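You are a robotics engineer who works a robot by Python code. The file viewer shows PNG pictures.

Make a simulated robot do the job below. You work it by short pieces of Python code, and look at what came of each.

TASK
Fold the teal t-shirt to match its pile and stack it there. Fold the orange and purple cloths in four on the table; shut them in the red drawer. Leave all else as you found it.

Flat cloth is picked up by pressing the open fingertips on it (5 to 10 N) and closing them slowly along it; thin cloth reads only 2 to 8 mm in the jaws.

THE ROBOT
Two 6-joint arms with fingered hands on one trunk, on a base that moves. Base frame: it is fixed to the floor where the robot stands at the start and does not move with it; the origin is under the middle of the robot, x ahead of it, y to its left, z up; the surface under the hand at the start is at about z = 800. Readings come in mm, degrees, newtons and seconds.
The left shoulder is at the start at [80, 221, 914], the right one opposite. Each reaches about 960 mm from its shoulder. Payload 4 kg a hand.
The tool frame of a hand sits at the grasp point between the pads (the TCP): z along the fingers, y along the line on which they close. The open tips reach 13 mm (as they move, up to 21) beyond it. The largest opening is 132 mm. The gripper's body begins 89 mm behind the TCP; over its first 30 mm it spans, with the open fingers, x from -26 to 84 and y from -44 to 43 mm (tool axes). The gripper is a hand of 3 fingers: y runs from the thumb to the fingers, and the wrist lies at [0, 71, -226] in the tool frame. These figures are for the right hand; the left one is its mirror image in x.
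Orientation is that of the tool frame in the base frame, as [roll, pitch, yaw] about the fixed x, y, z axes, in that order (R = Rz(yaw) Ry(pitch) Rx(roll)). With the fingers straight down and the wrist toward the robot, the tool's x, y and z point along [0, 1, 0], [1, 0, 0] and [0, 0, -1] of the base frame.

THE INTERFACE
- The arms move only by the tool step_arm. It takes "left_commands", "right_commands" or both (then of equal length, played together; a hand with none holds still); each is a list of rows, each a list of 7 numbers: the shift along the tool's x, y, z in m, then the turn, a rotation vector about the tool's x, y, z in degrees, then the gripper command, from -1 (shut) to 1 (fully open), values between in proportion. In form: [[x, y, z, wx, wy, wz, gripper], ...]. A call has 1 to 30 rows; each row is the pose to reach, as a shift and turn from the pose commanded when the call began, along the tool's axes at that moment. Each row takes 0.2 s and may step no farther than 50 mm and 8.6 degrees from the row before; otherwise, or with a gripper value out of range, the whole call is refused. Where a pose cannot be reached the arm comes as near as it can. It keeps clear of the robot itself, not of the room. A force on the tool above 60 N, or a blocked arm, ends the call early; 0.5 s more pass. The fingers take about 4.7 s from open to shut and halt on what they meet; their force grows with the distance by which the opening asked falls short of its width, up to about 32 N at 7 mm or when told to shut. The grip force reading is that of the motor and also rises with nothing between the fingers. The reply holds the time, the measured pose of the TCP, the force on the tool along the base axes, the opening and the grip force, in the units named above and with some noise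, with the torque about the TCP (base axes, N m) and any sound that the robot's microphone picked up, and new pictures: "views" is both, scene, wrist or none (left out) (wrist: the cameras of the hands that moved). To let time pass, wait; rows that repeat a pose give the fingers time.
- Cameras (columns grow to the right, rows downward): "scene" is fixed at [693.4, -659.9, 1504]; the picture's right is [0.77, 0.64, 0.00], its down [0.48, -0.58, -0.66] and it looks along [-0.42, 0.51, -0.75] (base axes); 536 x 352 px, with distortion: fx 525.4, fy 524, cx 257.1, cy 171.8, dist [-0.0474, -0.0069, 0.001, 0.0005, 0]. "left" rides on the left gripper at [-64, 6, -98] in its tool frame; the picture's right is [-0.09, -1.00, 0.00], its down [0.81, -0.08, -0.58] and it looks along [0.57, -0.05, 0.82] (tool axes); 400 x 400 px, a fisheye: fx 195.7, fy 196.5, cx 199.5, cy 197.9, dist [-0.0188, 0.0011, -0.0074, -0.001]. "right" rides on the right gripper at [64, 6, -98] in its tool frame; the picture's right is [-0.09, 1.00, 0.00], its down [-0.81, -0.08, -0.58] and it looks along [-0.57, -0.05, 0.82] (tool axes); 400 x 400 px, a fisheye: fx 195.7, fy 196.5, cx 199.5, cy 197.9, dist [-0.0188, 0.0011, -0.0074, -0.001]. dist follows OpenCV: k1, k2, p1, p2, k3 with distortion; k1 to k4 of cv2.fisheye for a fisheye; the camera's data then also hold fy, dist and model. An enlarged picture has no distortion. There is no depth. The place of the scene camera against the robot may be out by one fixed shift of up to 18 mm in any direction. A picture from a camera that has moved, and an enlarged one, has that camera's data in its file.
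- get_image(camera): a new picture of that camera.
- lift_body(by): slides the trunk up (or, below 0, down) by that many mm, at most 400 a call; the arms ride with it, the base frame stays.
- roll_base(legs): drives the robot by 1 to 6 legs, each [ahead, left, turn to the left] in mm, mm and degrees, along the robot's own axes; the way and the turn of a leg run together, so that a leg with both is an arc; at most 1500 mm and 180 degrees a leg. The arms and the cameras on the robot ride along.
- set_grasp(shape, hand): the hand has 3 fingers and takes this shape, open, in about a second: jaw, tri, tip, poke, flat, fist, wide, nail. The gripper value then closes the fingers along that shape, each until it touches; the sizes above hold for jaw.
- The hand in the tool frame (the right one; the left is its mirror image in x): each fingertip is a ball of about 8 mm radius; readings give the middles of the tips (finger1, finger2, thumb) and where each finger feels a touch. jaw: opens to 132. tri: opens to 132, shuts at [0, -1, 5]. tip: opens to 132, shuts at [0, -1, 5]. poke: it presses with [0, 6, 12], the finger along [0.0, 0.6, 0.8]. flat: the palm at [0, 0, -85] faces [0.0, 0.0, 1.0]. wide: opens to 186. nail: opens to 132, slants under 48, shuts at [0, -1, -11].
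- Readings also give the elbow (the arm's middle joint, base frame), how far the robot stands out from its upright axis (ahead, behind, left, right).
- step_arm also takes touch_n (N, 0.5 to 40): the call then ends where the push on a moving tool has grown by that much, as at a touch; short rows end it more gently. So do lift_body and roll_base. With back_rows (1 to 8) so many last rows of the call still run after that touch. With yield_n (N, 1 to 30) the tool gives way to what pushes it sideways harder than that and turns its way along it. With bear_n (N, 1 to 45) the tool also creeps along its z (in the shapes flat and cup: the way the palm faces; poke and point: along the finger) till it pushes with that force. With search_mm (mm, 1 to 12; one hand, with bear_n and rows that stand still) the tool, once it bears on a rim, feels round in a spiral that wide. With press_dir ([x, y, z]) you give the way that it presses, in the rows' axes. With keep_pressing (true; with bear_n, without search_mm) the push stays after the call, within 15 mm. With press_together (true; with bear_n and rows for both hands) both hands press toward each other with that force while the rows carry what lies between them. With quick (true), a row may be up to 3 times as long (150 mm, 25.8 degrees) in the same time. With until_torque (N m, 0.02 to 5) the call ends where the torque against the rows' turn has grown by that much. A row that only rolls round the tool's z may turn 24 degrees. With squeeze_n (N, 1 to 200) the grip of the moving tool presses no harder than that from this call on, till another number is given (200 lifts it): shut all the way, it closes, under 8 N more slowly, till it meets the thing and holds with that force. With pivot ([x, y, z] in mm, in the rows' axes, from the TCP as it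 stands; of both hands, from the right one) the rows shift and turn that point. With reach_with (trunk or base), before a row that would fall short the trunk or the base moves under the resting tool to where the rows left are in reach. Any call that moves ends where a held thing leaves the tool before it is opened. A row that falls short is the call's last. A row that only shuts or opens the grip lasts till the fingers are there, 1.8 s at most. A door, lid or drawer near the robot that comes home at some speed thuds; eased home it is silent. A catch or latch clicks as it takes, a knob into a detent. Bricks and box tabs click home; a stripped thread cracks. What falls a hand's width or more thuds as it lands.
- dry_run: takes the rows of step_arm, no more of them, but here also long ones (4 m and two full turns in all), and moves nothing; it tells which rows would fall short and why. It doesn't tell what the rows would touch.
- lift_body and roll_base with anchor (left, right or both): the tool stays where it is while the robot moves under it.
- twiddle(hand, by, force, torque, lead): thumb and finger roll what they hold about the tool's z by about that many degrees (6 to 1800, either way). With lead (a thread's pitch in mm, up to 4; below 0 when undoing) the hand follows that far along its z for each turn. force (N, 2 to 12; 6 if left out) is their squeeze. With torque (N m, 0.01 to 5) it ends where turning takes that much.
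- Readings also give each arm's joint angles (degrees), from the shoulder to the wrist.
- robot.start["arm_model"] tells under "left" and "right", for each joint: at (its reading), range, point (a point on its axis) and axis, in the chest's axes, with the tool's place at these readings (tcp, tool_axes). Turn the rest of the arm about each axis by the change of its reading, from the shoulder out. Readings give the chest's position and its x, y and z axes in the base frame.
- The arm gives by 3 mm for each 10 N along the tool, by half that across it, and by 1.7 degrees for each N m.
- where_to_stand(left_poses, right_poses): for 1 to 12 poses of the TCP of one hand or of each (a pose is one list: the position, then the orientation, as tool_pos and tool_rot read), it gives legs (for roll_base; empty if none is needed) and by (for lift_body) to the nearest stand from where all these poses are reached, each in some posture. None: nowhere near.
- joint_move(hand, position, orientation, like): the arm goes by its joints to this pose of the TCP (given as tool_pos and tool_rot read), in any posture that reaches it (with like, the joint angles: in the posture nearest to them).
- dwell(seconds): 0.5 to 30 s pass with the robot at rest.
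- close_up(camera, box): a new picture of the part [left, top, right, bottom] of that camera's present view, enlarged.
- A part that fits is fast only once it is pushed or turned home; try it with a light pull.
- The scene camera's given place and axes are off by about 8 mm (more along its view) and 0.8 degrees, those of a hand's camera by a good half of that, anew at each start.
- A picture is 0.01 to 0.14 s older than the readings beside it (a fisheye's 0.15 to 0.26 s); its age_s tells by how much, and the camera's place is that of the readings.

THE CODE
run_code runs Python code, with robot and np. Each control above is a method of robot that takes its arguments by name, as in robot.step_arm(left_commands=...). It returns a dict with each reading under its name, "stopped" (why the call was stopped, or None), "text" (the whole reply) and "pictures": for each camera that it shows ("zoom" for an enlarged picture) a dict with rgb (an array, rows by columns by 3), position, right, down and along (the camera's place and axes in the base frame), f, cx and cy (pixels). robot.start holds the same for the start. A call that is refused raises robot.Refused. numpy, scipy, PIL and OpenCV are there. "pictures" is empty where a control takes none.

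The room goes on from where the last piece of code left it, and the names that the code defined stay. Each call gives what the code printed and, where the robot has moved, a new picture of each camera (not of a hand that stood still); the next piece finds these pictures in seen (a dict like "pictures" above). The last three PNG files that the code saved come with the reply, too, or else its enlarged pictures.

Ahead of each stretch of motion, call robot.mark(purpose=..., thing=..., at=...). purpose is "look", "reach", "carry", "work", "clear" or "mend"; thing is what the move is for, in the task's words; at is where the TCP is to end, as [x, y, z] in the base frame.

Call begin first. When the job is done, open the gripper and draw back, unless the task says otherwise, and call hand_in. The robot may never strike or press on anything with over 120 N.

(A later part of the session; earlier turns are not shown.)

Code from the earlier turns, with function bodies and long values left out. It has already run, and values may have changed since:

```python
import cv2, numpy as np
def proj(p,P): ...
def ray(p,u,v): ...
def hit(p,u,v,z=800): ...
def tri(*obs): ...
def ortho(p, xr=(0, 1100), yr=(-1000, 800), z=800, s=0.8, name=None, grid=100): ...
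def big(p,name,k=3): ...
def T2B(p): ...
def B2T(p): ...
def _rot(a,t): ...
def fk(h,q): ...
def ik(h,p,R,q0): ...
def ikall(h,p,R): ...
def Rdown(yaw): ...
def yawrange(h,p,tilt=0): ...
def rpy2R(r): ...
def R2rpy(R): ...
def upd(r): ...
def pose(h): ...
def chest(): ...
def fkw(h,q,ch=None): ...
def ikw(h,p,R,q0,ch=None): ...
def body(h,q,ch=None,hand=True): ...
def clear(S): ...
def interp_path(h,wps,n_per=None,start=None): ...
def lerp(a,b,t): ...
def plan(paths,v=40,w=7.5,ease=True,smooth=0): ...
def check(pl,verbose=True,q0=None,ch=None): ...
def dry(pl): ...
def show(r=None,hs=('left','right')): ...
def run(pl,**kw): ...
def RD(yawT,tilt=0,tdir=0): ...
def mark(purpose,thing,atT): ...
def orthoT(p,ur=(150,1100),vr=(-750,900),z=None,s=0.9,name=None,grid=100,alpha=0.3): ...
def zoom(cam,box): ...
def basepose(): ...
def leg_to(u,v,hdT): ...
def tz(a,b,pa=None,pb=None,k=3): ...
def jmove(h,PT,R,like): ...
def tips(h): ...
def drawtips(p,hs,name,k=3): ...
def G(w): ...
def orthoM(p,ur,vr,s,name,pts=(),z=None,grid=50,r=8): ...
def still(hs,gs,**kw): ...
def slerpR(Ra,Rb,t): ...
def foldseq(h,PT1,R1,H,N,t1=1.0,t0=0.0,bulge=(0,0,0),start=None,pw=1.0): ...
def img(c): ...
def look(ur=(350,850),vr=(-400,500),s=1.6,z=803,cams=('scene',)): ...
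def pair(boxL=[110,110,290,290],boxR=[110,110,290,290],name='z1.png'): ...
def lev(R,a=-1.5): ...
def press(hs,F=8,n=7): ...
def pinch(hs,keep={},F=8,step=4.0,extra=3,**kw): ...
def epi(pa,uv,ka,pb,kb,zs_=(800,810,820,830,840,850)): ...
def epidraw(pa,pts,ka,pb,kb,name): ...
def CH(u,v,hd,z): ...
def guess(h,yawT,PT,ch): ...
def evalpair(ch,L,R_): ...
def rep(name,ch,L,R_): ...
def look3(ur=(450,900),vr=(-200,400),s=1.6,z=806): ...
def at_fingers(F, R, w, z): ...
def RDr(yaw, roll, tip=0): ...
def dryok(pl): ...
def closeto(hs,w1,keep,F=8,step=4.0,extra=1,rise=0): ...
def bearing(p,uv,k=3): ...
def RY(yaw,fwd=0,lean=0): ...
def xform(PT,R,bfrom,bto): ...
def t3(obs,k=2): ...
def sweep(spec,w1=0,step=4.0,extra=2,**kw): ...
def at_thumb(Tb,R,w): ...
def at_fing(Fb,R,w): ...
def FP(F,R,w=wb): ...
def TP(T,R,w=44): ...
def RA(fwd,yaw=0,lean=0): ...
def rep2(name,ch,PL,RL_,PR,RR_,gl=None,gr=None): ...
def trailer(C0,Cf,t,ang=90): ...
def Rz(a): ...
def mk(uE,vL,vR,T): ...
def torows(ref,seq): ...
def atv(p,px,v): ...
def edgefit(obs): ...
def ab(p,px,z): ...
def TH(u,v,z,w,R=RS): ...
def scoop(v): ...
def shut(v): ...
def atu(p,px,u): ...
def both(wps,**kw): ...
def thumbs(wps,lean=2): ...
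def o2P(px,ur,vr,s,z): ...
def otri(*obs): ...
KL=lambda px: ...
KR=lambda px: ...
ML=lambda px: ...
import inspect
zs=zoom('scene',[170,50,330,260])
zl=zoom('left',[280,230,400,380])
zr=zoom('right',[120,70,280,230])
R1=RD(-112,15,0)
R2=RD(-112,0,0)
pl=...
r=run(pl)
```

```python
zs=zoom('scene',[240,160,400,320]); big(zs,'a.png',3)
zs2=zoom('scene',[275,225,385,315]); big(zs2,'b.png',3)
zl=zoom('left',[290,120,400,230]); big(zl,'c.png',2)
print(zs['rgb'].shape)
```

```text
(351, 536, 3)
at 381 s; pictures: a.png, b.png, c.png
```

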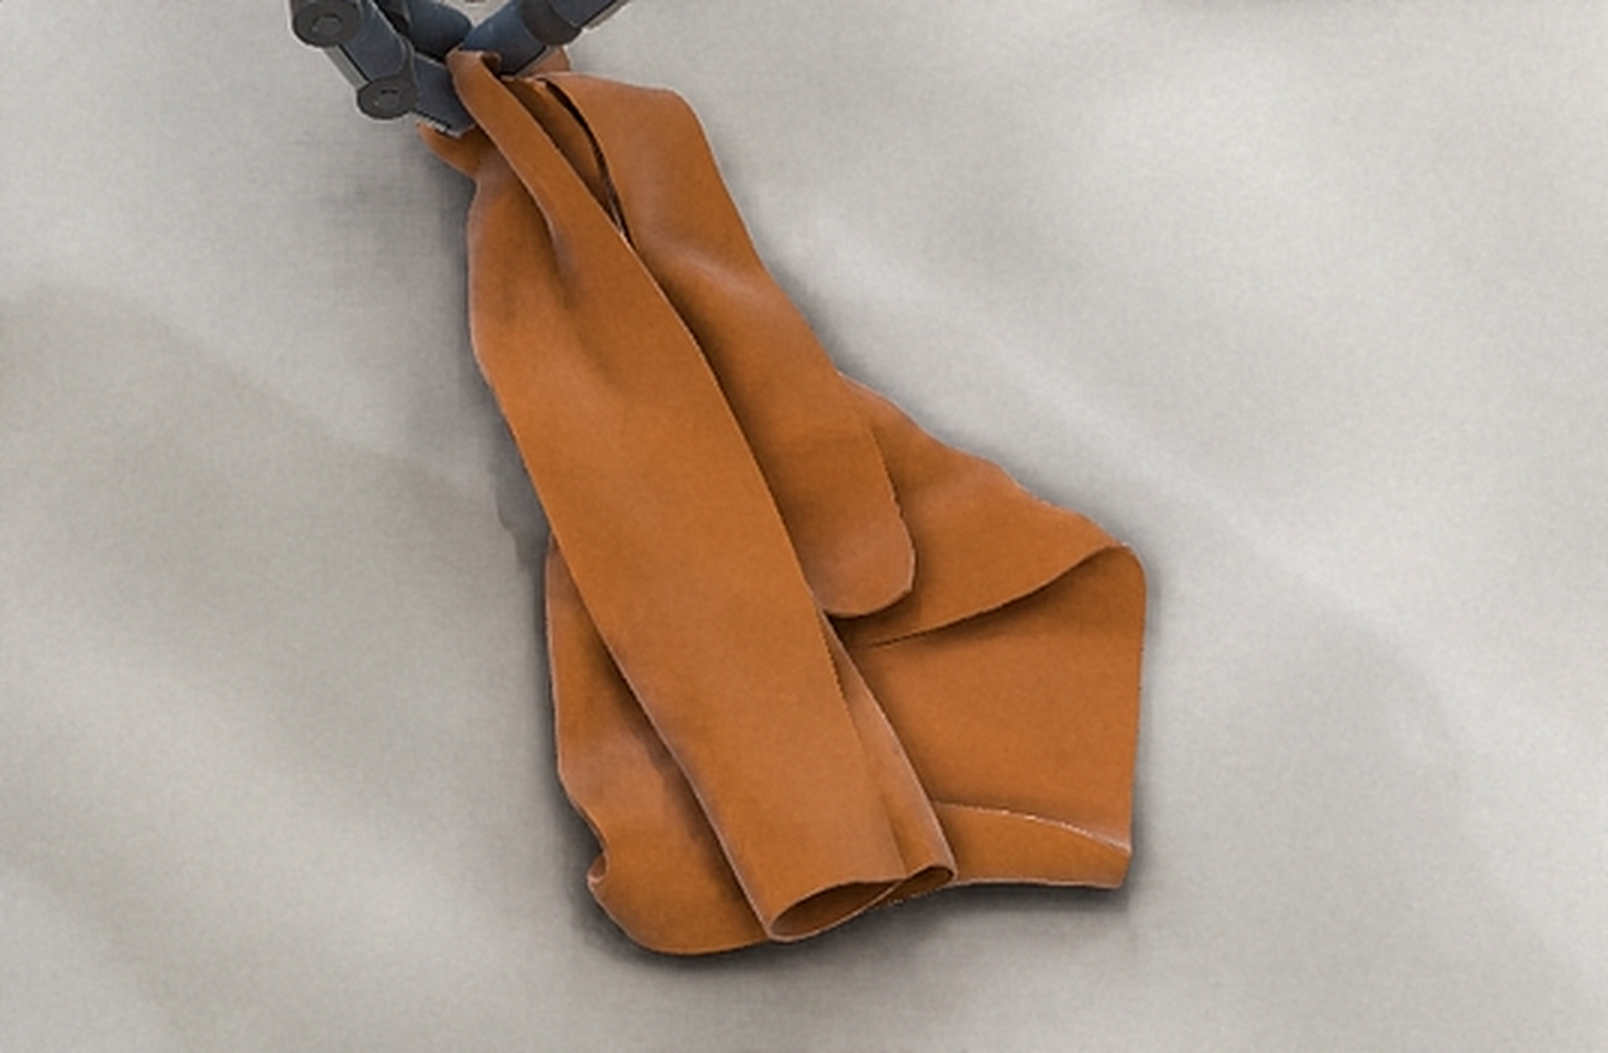

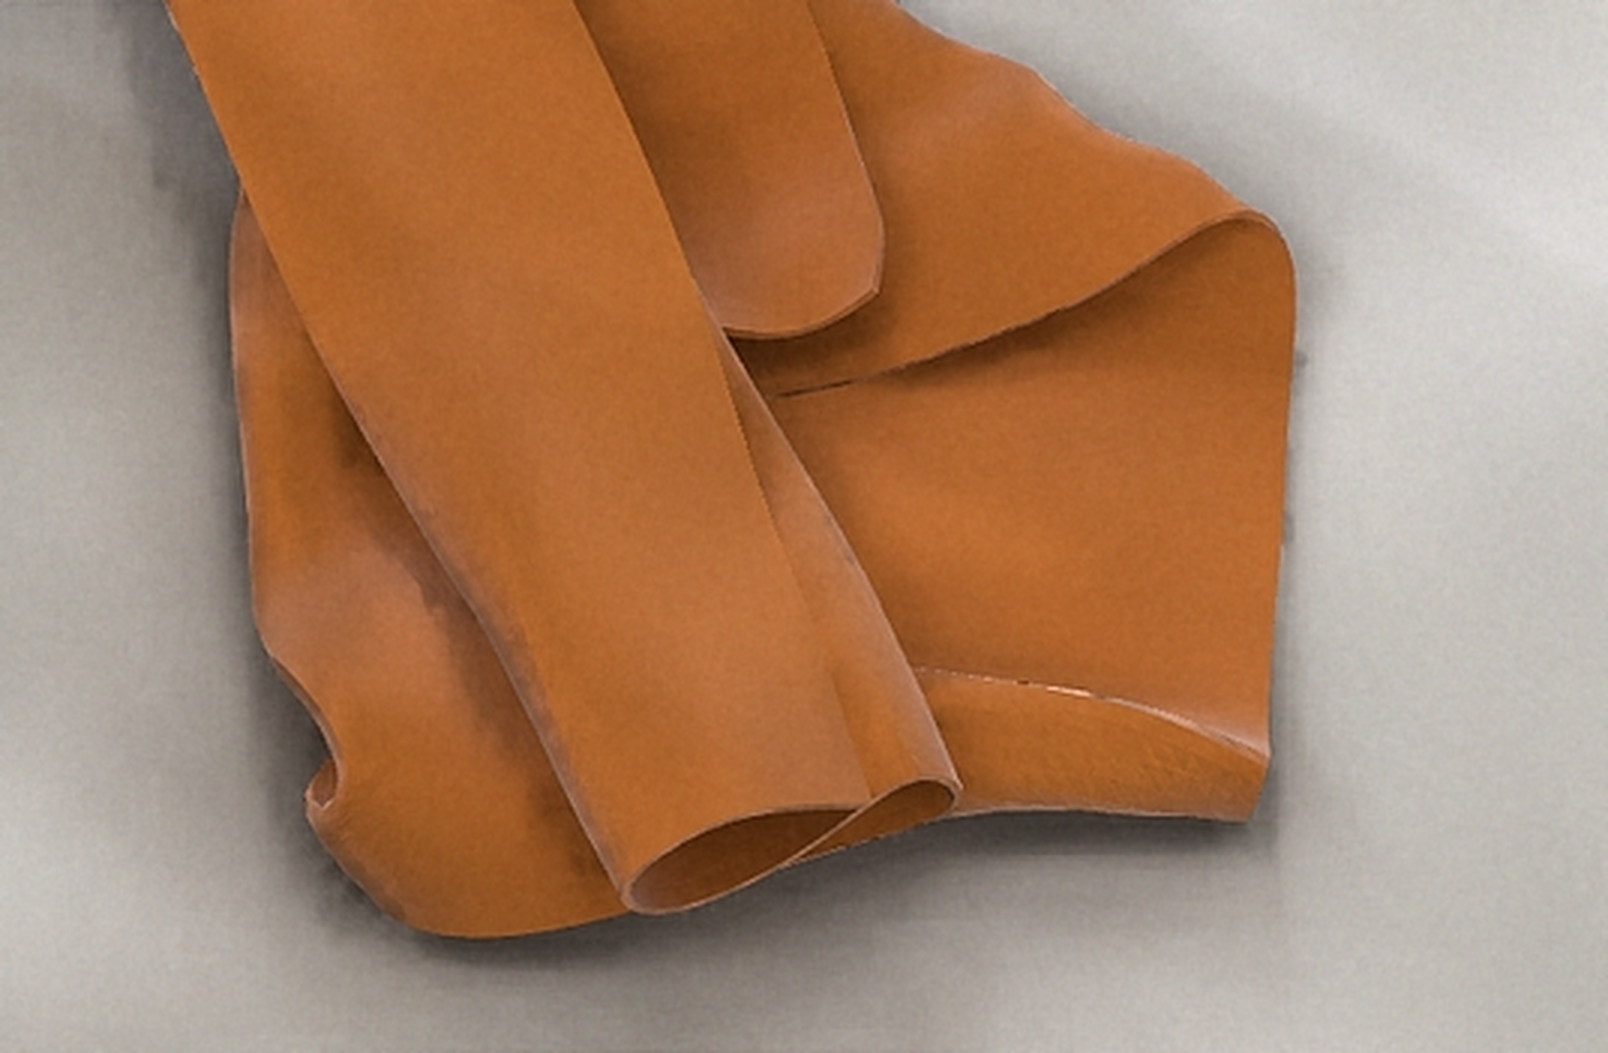

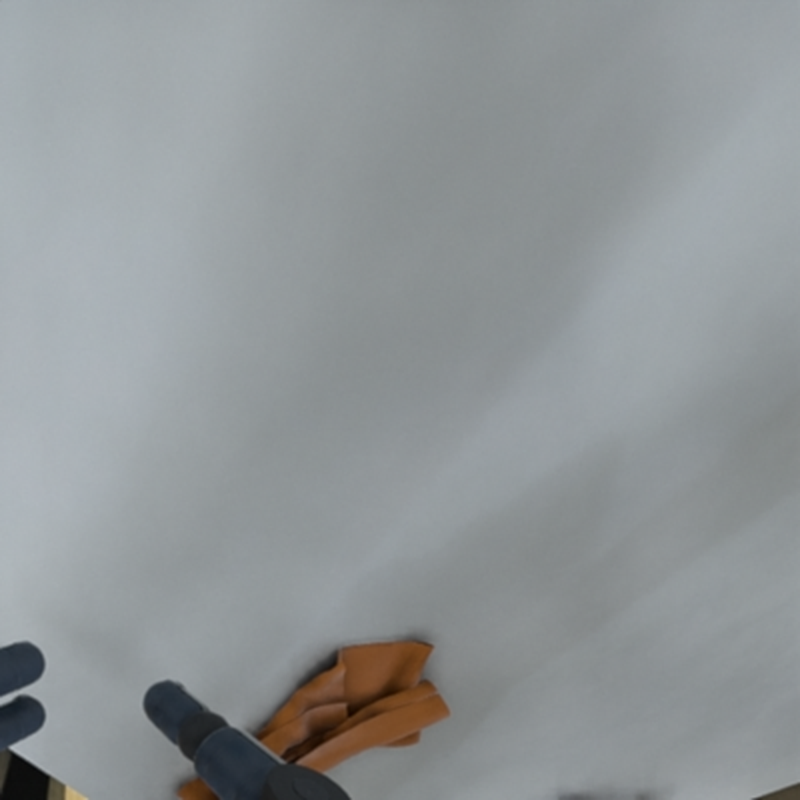

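```python
orthoT(zs,ur=(350,700),vr=(-220,100),s=2.6,name='o1.png',grid=50,z=806,alpha=0.2)
zl=zoom('left',[300,220,400,320]); orthoT(zl,ur=(350,700),vr=(-220,100),s=2.6,name='o2.png',grid=50,z=806,alpha=0.2); big(zl,'c.png',2)
```

```text
at 381 s; pictures: o1.png, o2.png, c.png
```

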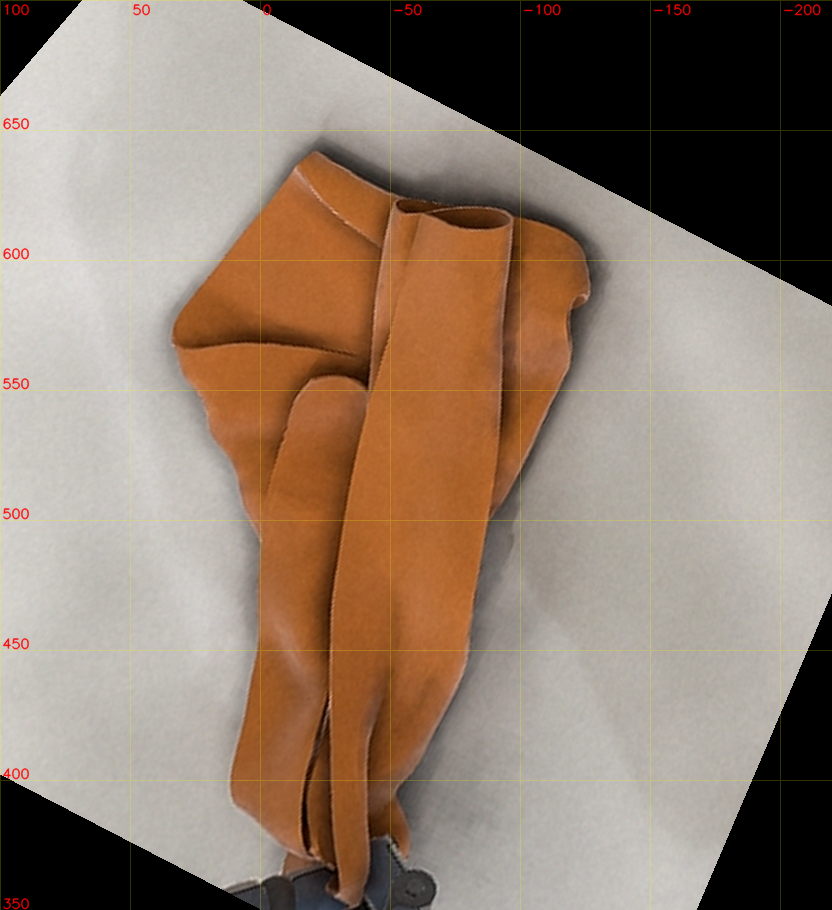

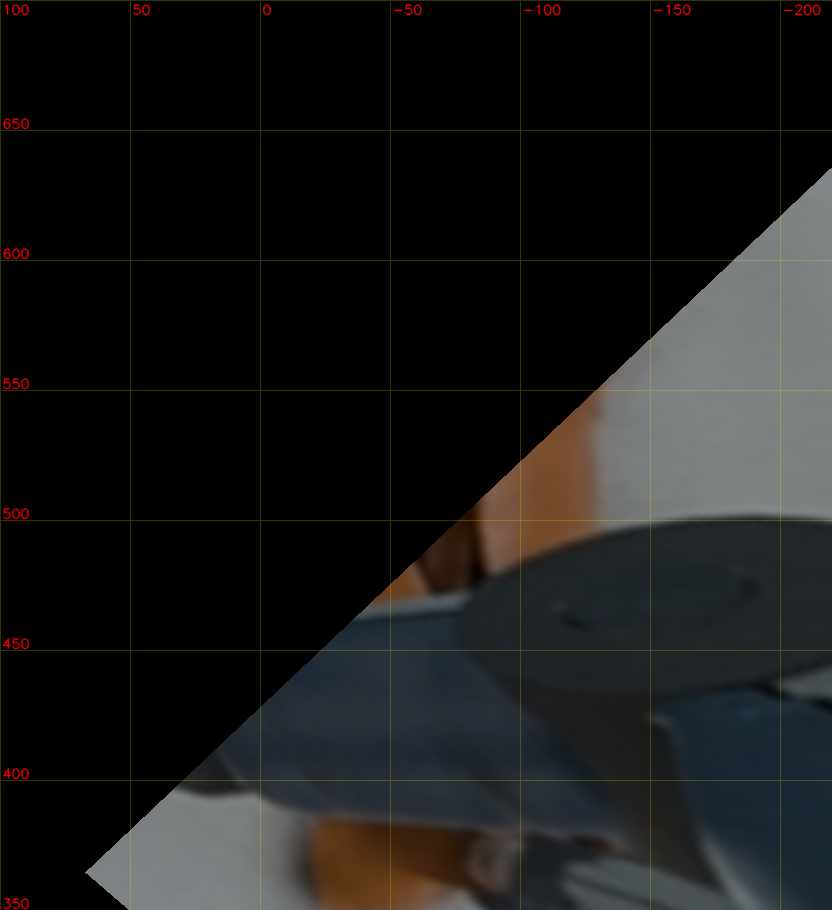

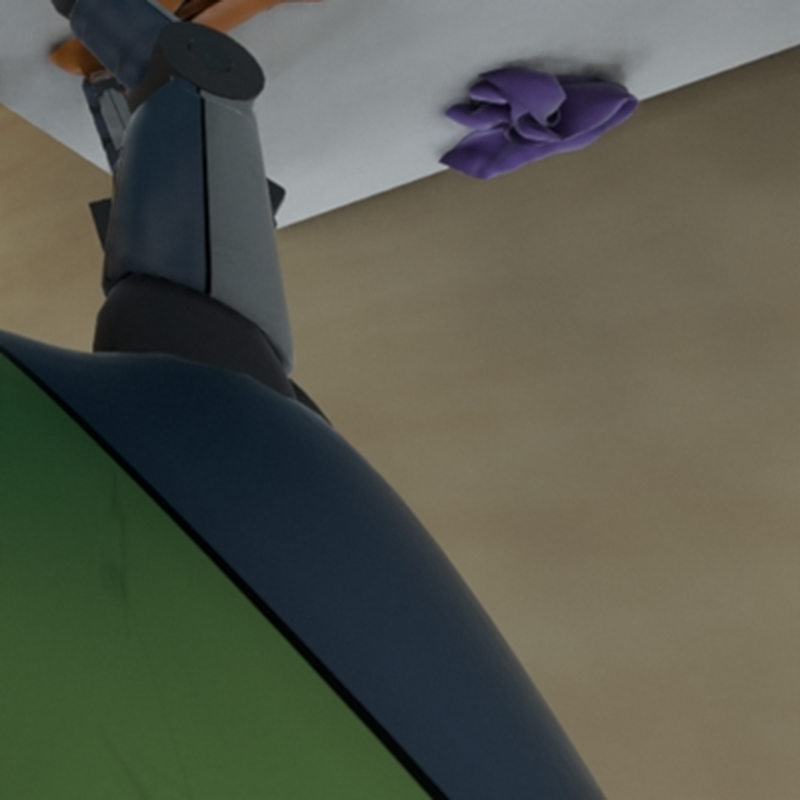

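```python
RLd=lev(RD(143),-1.5); wL=34
PLd=at_thumb([623,-33,0],RLd,wL); PLd[2]=819; print(PLd)
mark('clear','orange cloth',[385,-50,838])
r=still(['right'],[G(44)]*2)
pl=plan({'right':[(T2B([380,-55,885]),None,G(50)),(T2B([400,-170,960]),RD(-125),None),(T2B([440,-290,1000]),RD(-135),G(40))],
         'left':[(T2B([475,205,985]),RD(132),G(wL)),(T2B([540,90,940]),RD(138),None),(T2B(PLd+[0,0,45]),RLd,None)]},v=36,smooth=1)
check(pl); print(dryok(pl)); show(r)
```

```text
[602.3 -17.4 819. ]
right rows 11 ikerr 0.0 jump 6 clear {'table': 133, 'wallL': 825, 'wallR': 259, 'wallB': 550} 
   qmin [-30. -22. 105.  28. -91. 124.] qmax [ 19. -14. 126.  35. -57. 134.] end [ 19. -14. 126.  35. -91. 124.]
left rows 11 ikerr 0.0 jump 7 clear {'table': 138, 'wallL': 480, 'wallR': 595, 'wallB': 393} 
   qmin [-22. -11.  74.  12. -89. 120.] qmax [ 17.  13. 121.  37. -50. 160.] end [-22.  13.  74.  12. -50. 160.]
   arm-arm 160
True
left T [454.9 236.  989.7] yaw 130 z [   5.    0. -100.] F [-1.8  1.6 -0.5] w 36.7 gf 0.0 q [ 20. -13. 123.  38. -91. 116.]
right T [385.  -51.  838.6] yaw -112 z [   0.    1. -100.] F [ 0.3 -0.5  0.6] w 44.0 gf 0.1 q [-30. -16. 101.  29. -55. 131.]
t 382.2 chestT [  47.3  -31.2 1504.9] base [26.7, -48.2, -23.2]
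at 382 s; pictures: scene, right
```

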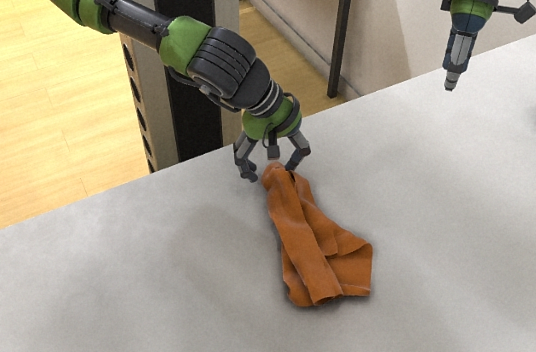

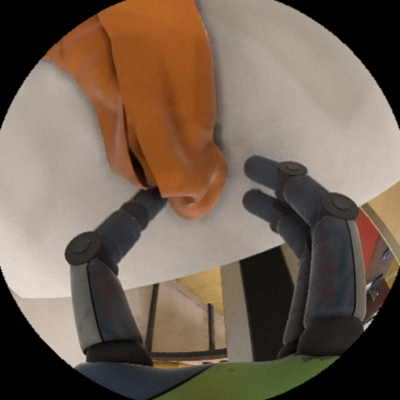

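```python
mark('reach','orange cloth',PLd+[0,0,45]); r=run(pl); show(r)
pl_=img('left'); zs=zoom('scene',[240,160,400,320])
pts=[at for at in [B2T(t) for t in tips('left')]]; print(np.round(pts))
orthoM(pl_,ur=(500,700),vr=(-130,90),s=4,name='o1.png',pts=pts,z=805)
big(pl_,'l.png',2); big(zs,'a.png',2)
```

```text
left T [603.1 -16.2 864.5] yaw 143 z [  -2.    1. -100.] F [-2.5  1.5 -0.2] w 34.1 gf 0.0 q [-21.  12.  75.  13. -50. 160.]
right T [ 439.7 -289.4 1000.3] yaw -135 z [  -1.   -0. -100.] F [-0.1 -0.7  0.2] w 39.8 gf 0.0 q [ 18. -14. 126.  34. -91. 125.]
t 385.8 chestT [  48.2  -32.2 1504.9] base [26.7, -48.2, -23.2]
[[590.   9. 860.]
 [576. -11. 861.]
 [624. -32. 860.]]
at 386 s; pictures: scene, right, left, o1.png, l.png, a.png
```

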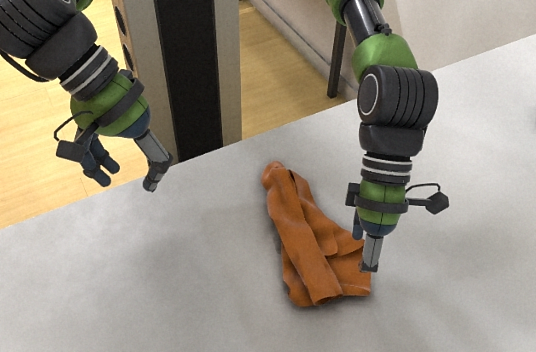

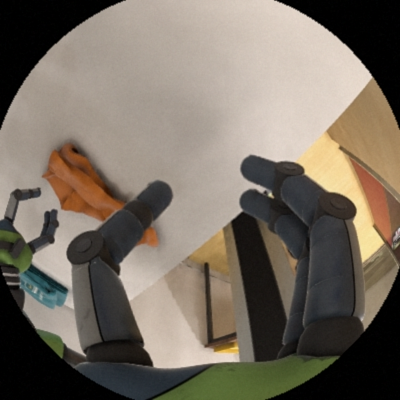

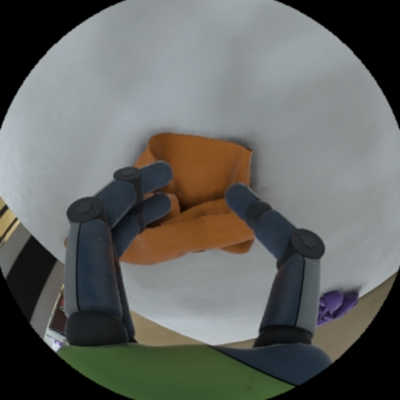

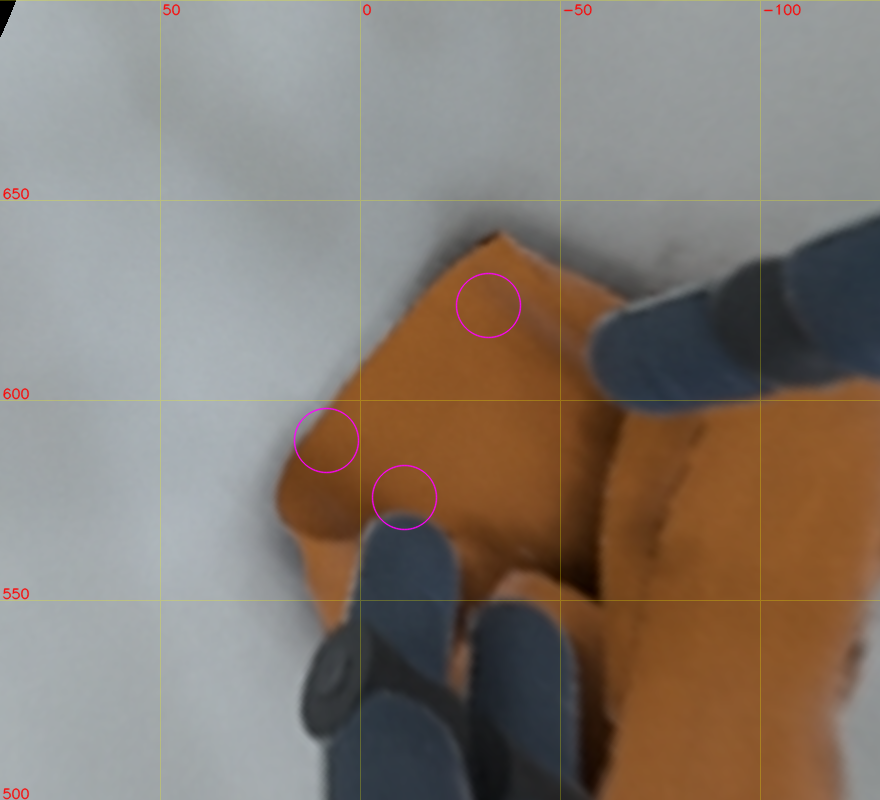

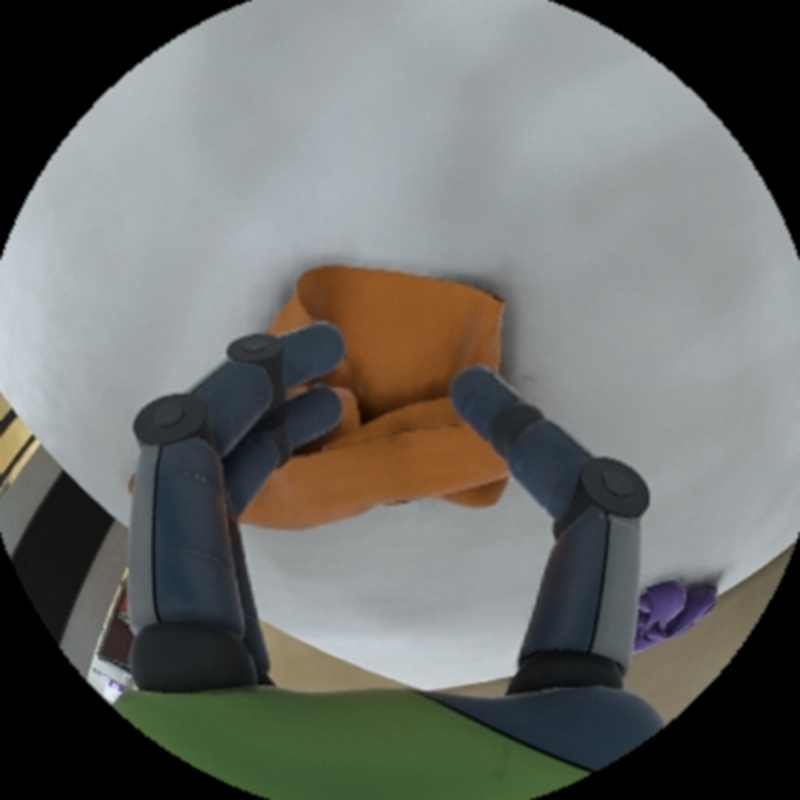

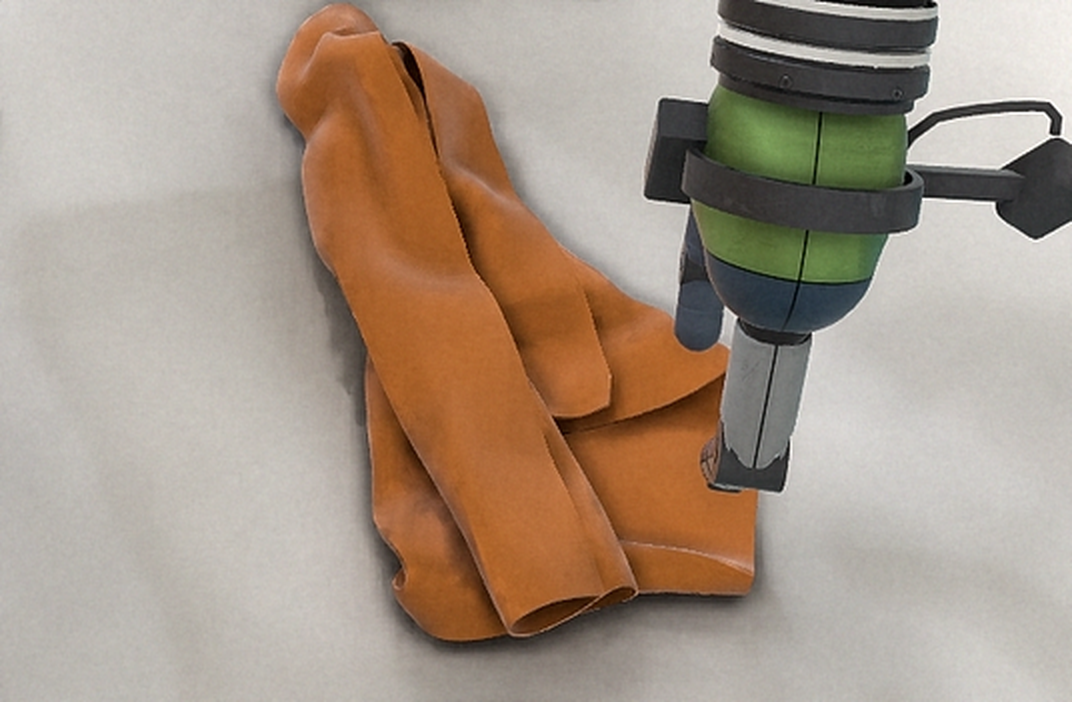

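```python
PLd=at_thumb([627,-37,0],RLd,wL); PLd[2]=820
mark('reach','orange cloth',PLd)
r=run(plan({'left':[(T2B(PLd+[0,0,14]),RLd,None),(T2B(PLd),RLd,None)]},v=18))
r=press(['left'],7,5); show(r,['left'])
r=pinch(['left'],{'left':1},7); show(r,['left'])
zl=zoom('left',[110,110,290,290]); big(zl,'l.png',2); zs=zoom('scene',[260,200,420,320]); big(zs,'a.png',2)
```

```text
left T [607.5 -22.7 815.3] yaw 143 z [  -1.    1. -100.] F [-3.4  1.6  7.9] w 33.9 gf 0.0 q [-22.  15.  62.  15. -40. 157.]
t 388.5 chestT [  47.   -32.3 1504.9] base [26.7, -48.2, -23.2]
left T [594.8 -12.7 811.5] yaw 143 z [  -2.    1. -100.] F [-1.1 -0.4  7.5] w 9.2 gf 31.9 q [-21.  13.  65.  15. -41. 156.]
t 391.1 chestT [  47.4  -32.6 1504.9] base [26.7, -48.2, -23.2]
at 391 s; pictures: scene, left, l.png, a.png
```

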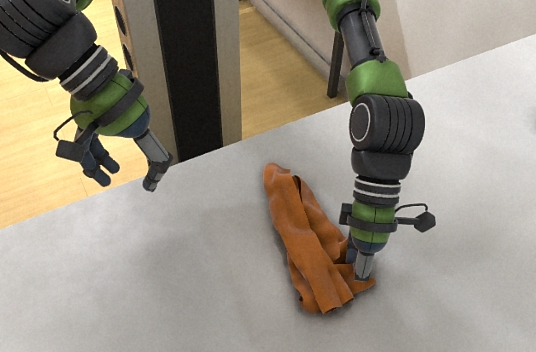

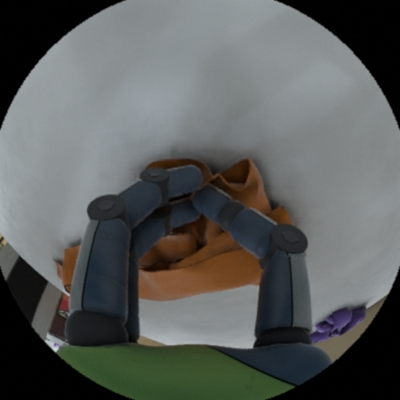

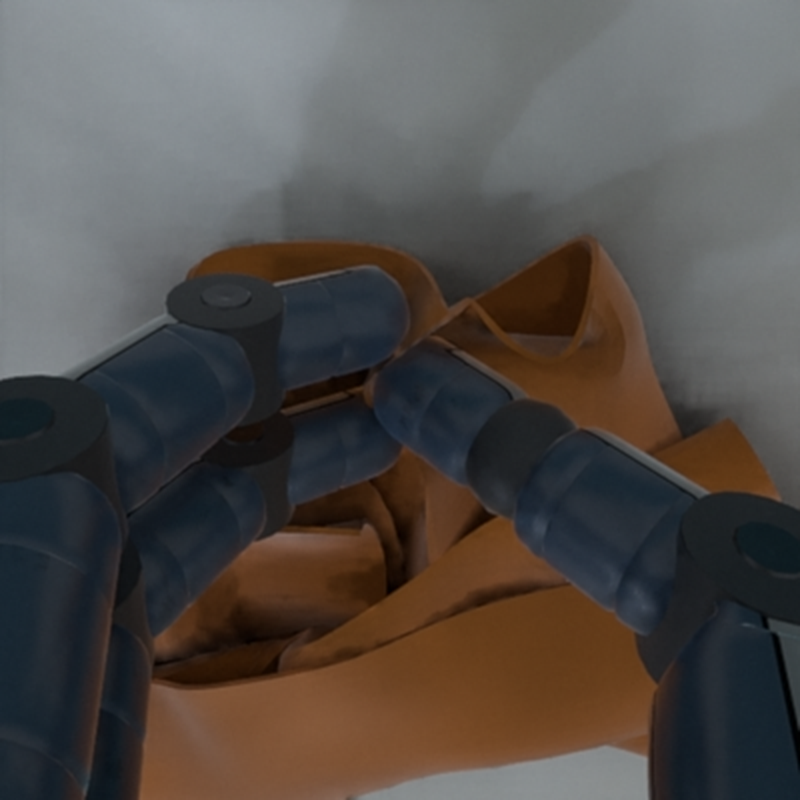

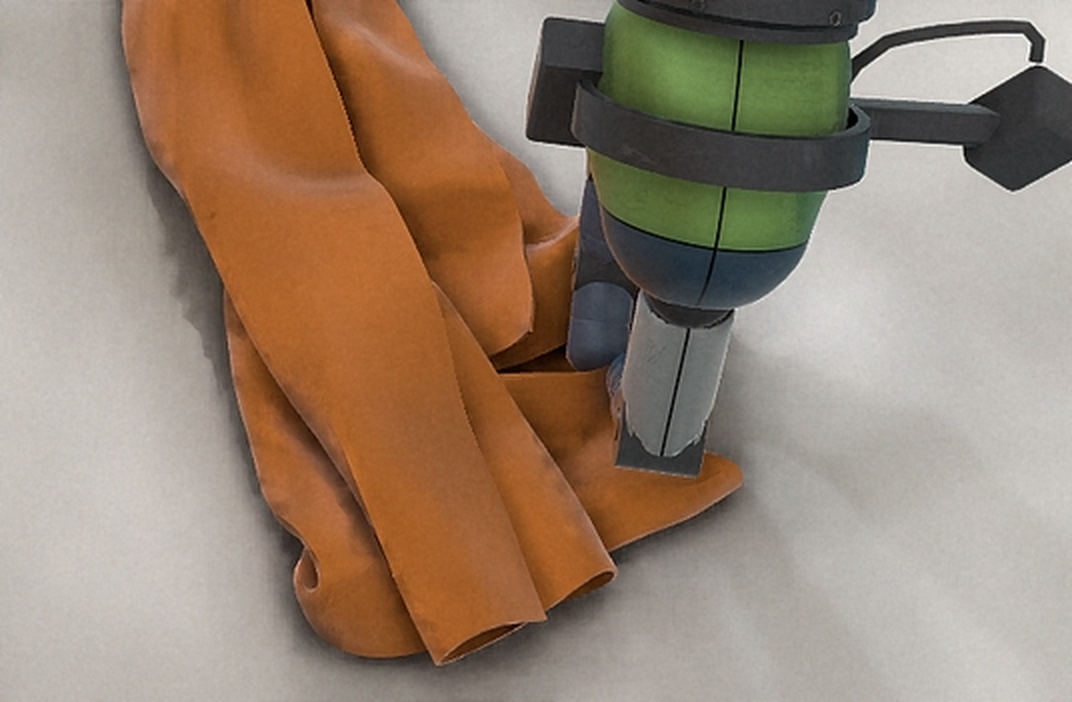

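```python
p0=B2T(pose('left')[0])
pl=plan({'left':[(T2B(p0+[0,0,40]),None,None),(T2B([585,-5,1000]),RD(138,8,-20),None),(T2B([585,5,1230]),RD(125,32,-22),None)]},v=36,smooth=1)
check(pl); 
if dryok(pl):
    mark('carry','orange cloth',[585,5,1230]); r=run(pl); show(r,['left'])
    big(img('scene'),'s.png',2); big(img('right'),'r.png',2); big(img('left'),'l.png',2)
```

```text
left rows 13 ikerr 0.0 jump 8 clear {'table': 107, 'wallL': 584, 'wallR': 600, 'wallB': 402} 
   qmin [-21.   4.  70.  13. -78. 144.] qmax [-15.  12. 135.  28. -45. 159.] end [-15.   8. 135.  28. -78. 145.]
left T [ 586.4    5.  1226.9] yaw 121 z [ 48. -20. -85.] F [-3.4  2.2 -0.1] w 8.6 gf 31.9 q [-15.   8. 135.  28. -79. 145.]
t 394.4 chestT [  48.1  -32.  1504.9] base [26.7, -48.2, -23.2]
at 397 s; pictures: scene, left, s.png, r.png, l.png
```

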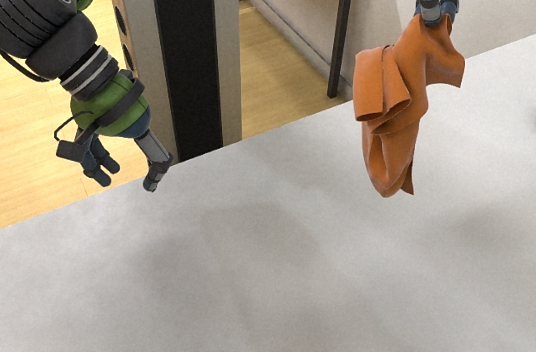

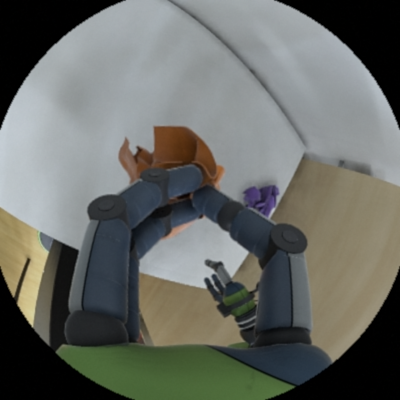

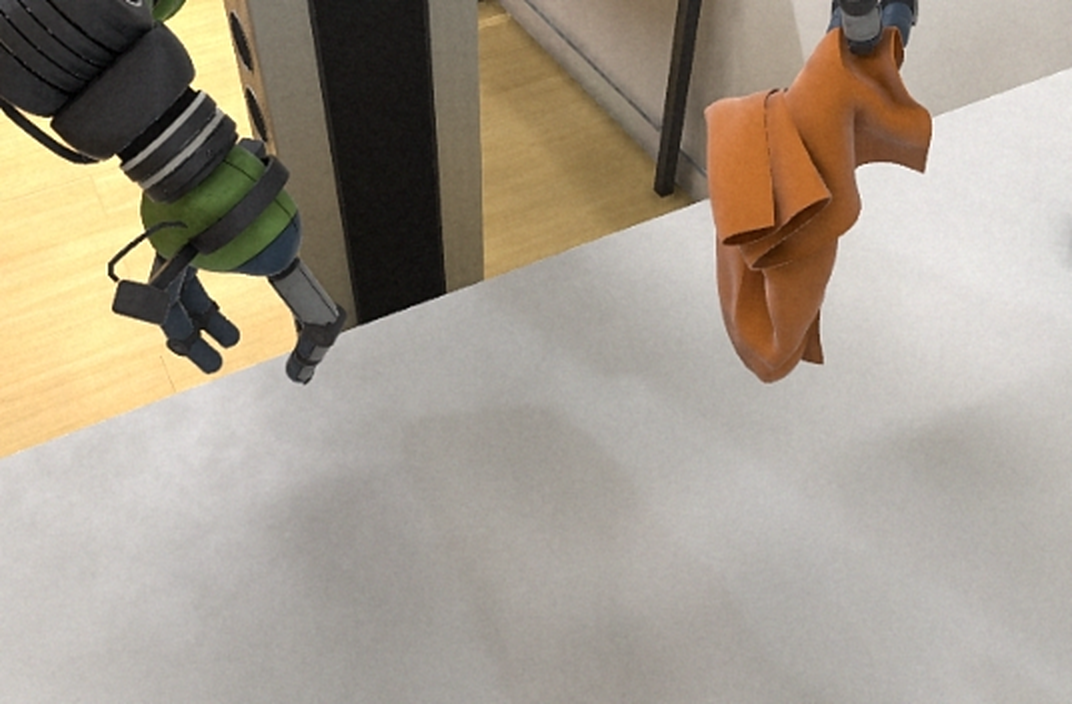

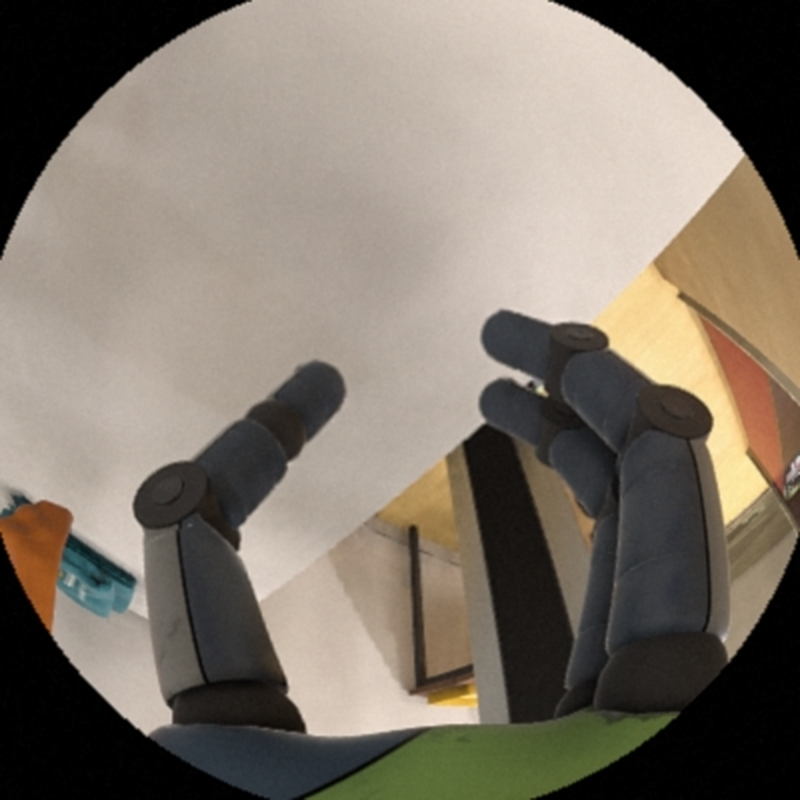

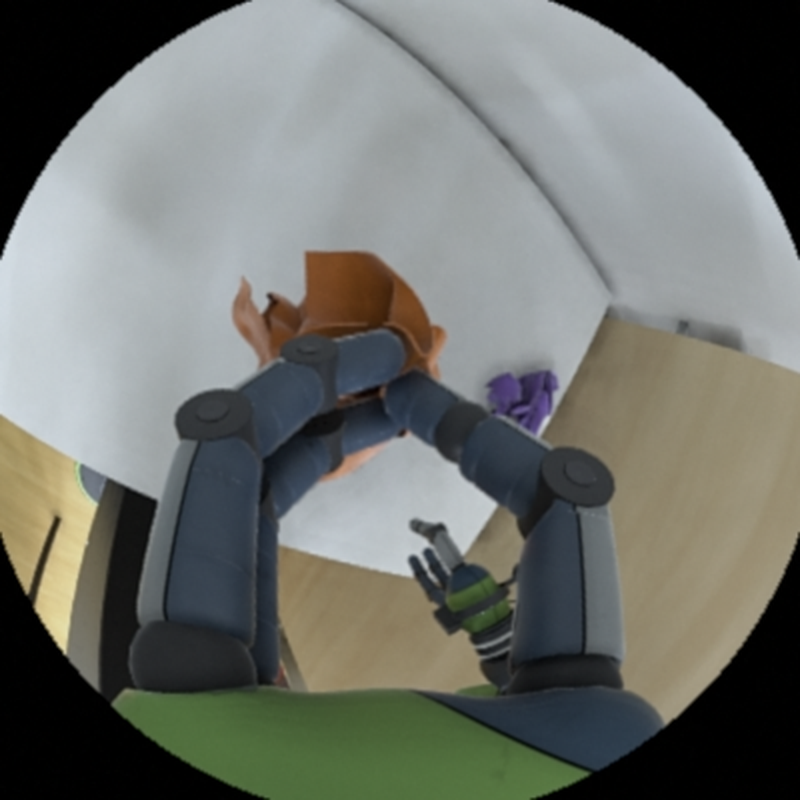

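```python
S1=zoom('scene',[310,0,510,131]); big(S1,'a.png',3)
S2=zoom('scene',[300,80,500,211]); big(S2,'b.png',3)
L1=zoom('left',[100,100,260,260]); big(L1,'c.png',2)
```

```text
at 398 s; pictures: a.png, b.png, c.png
```

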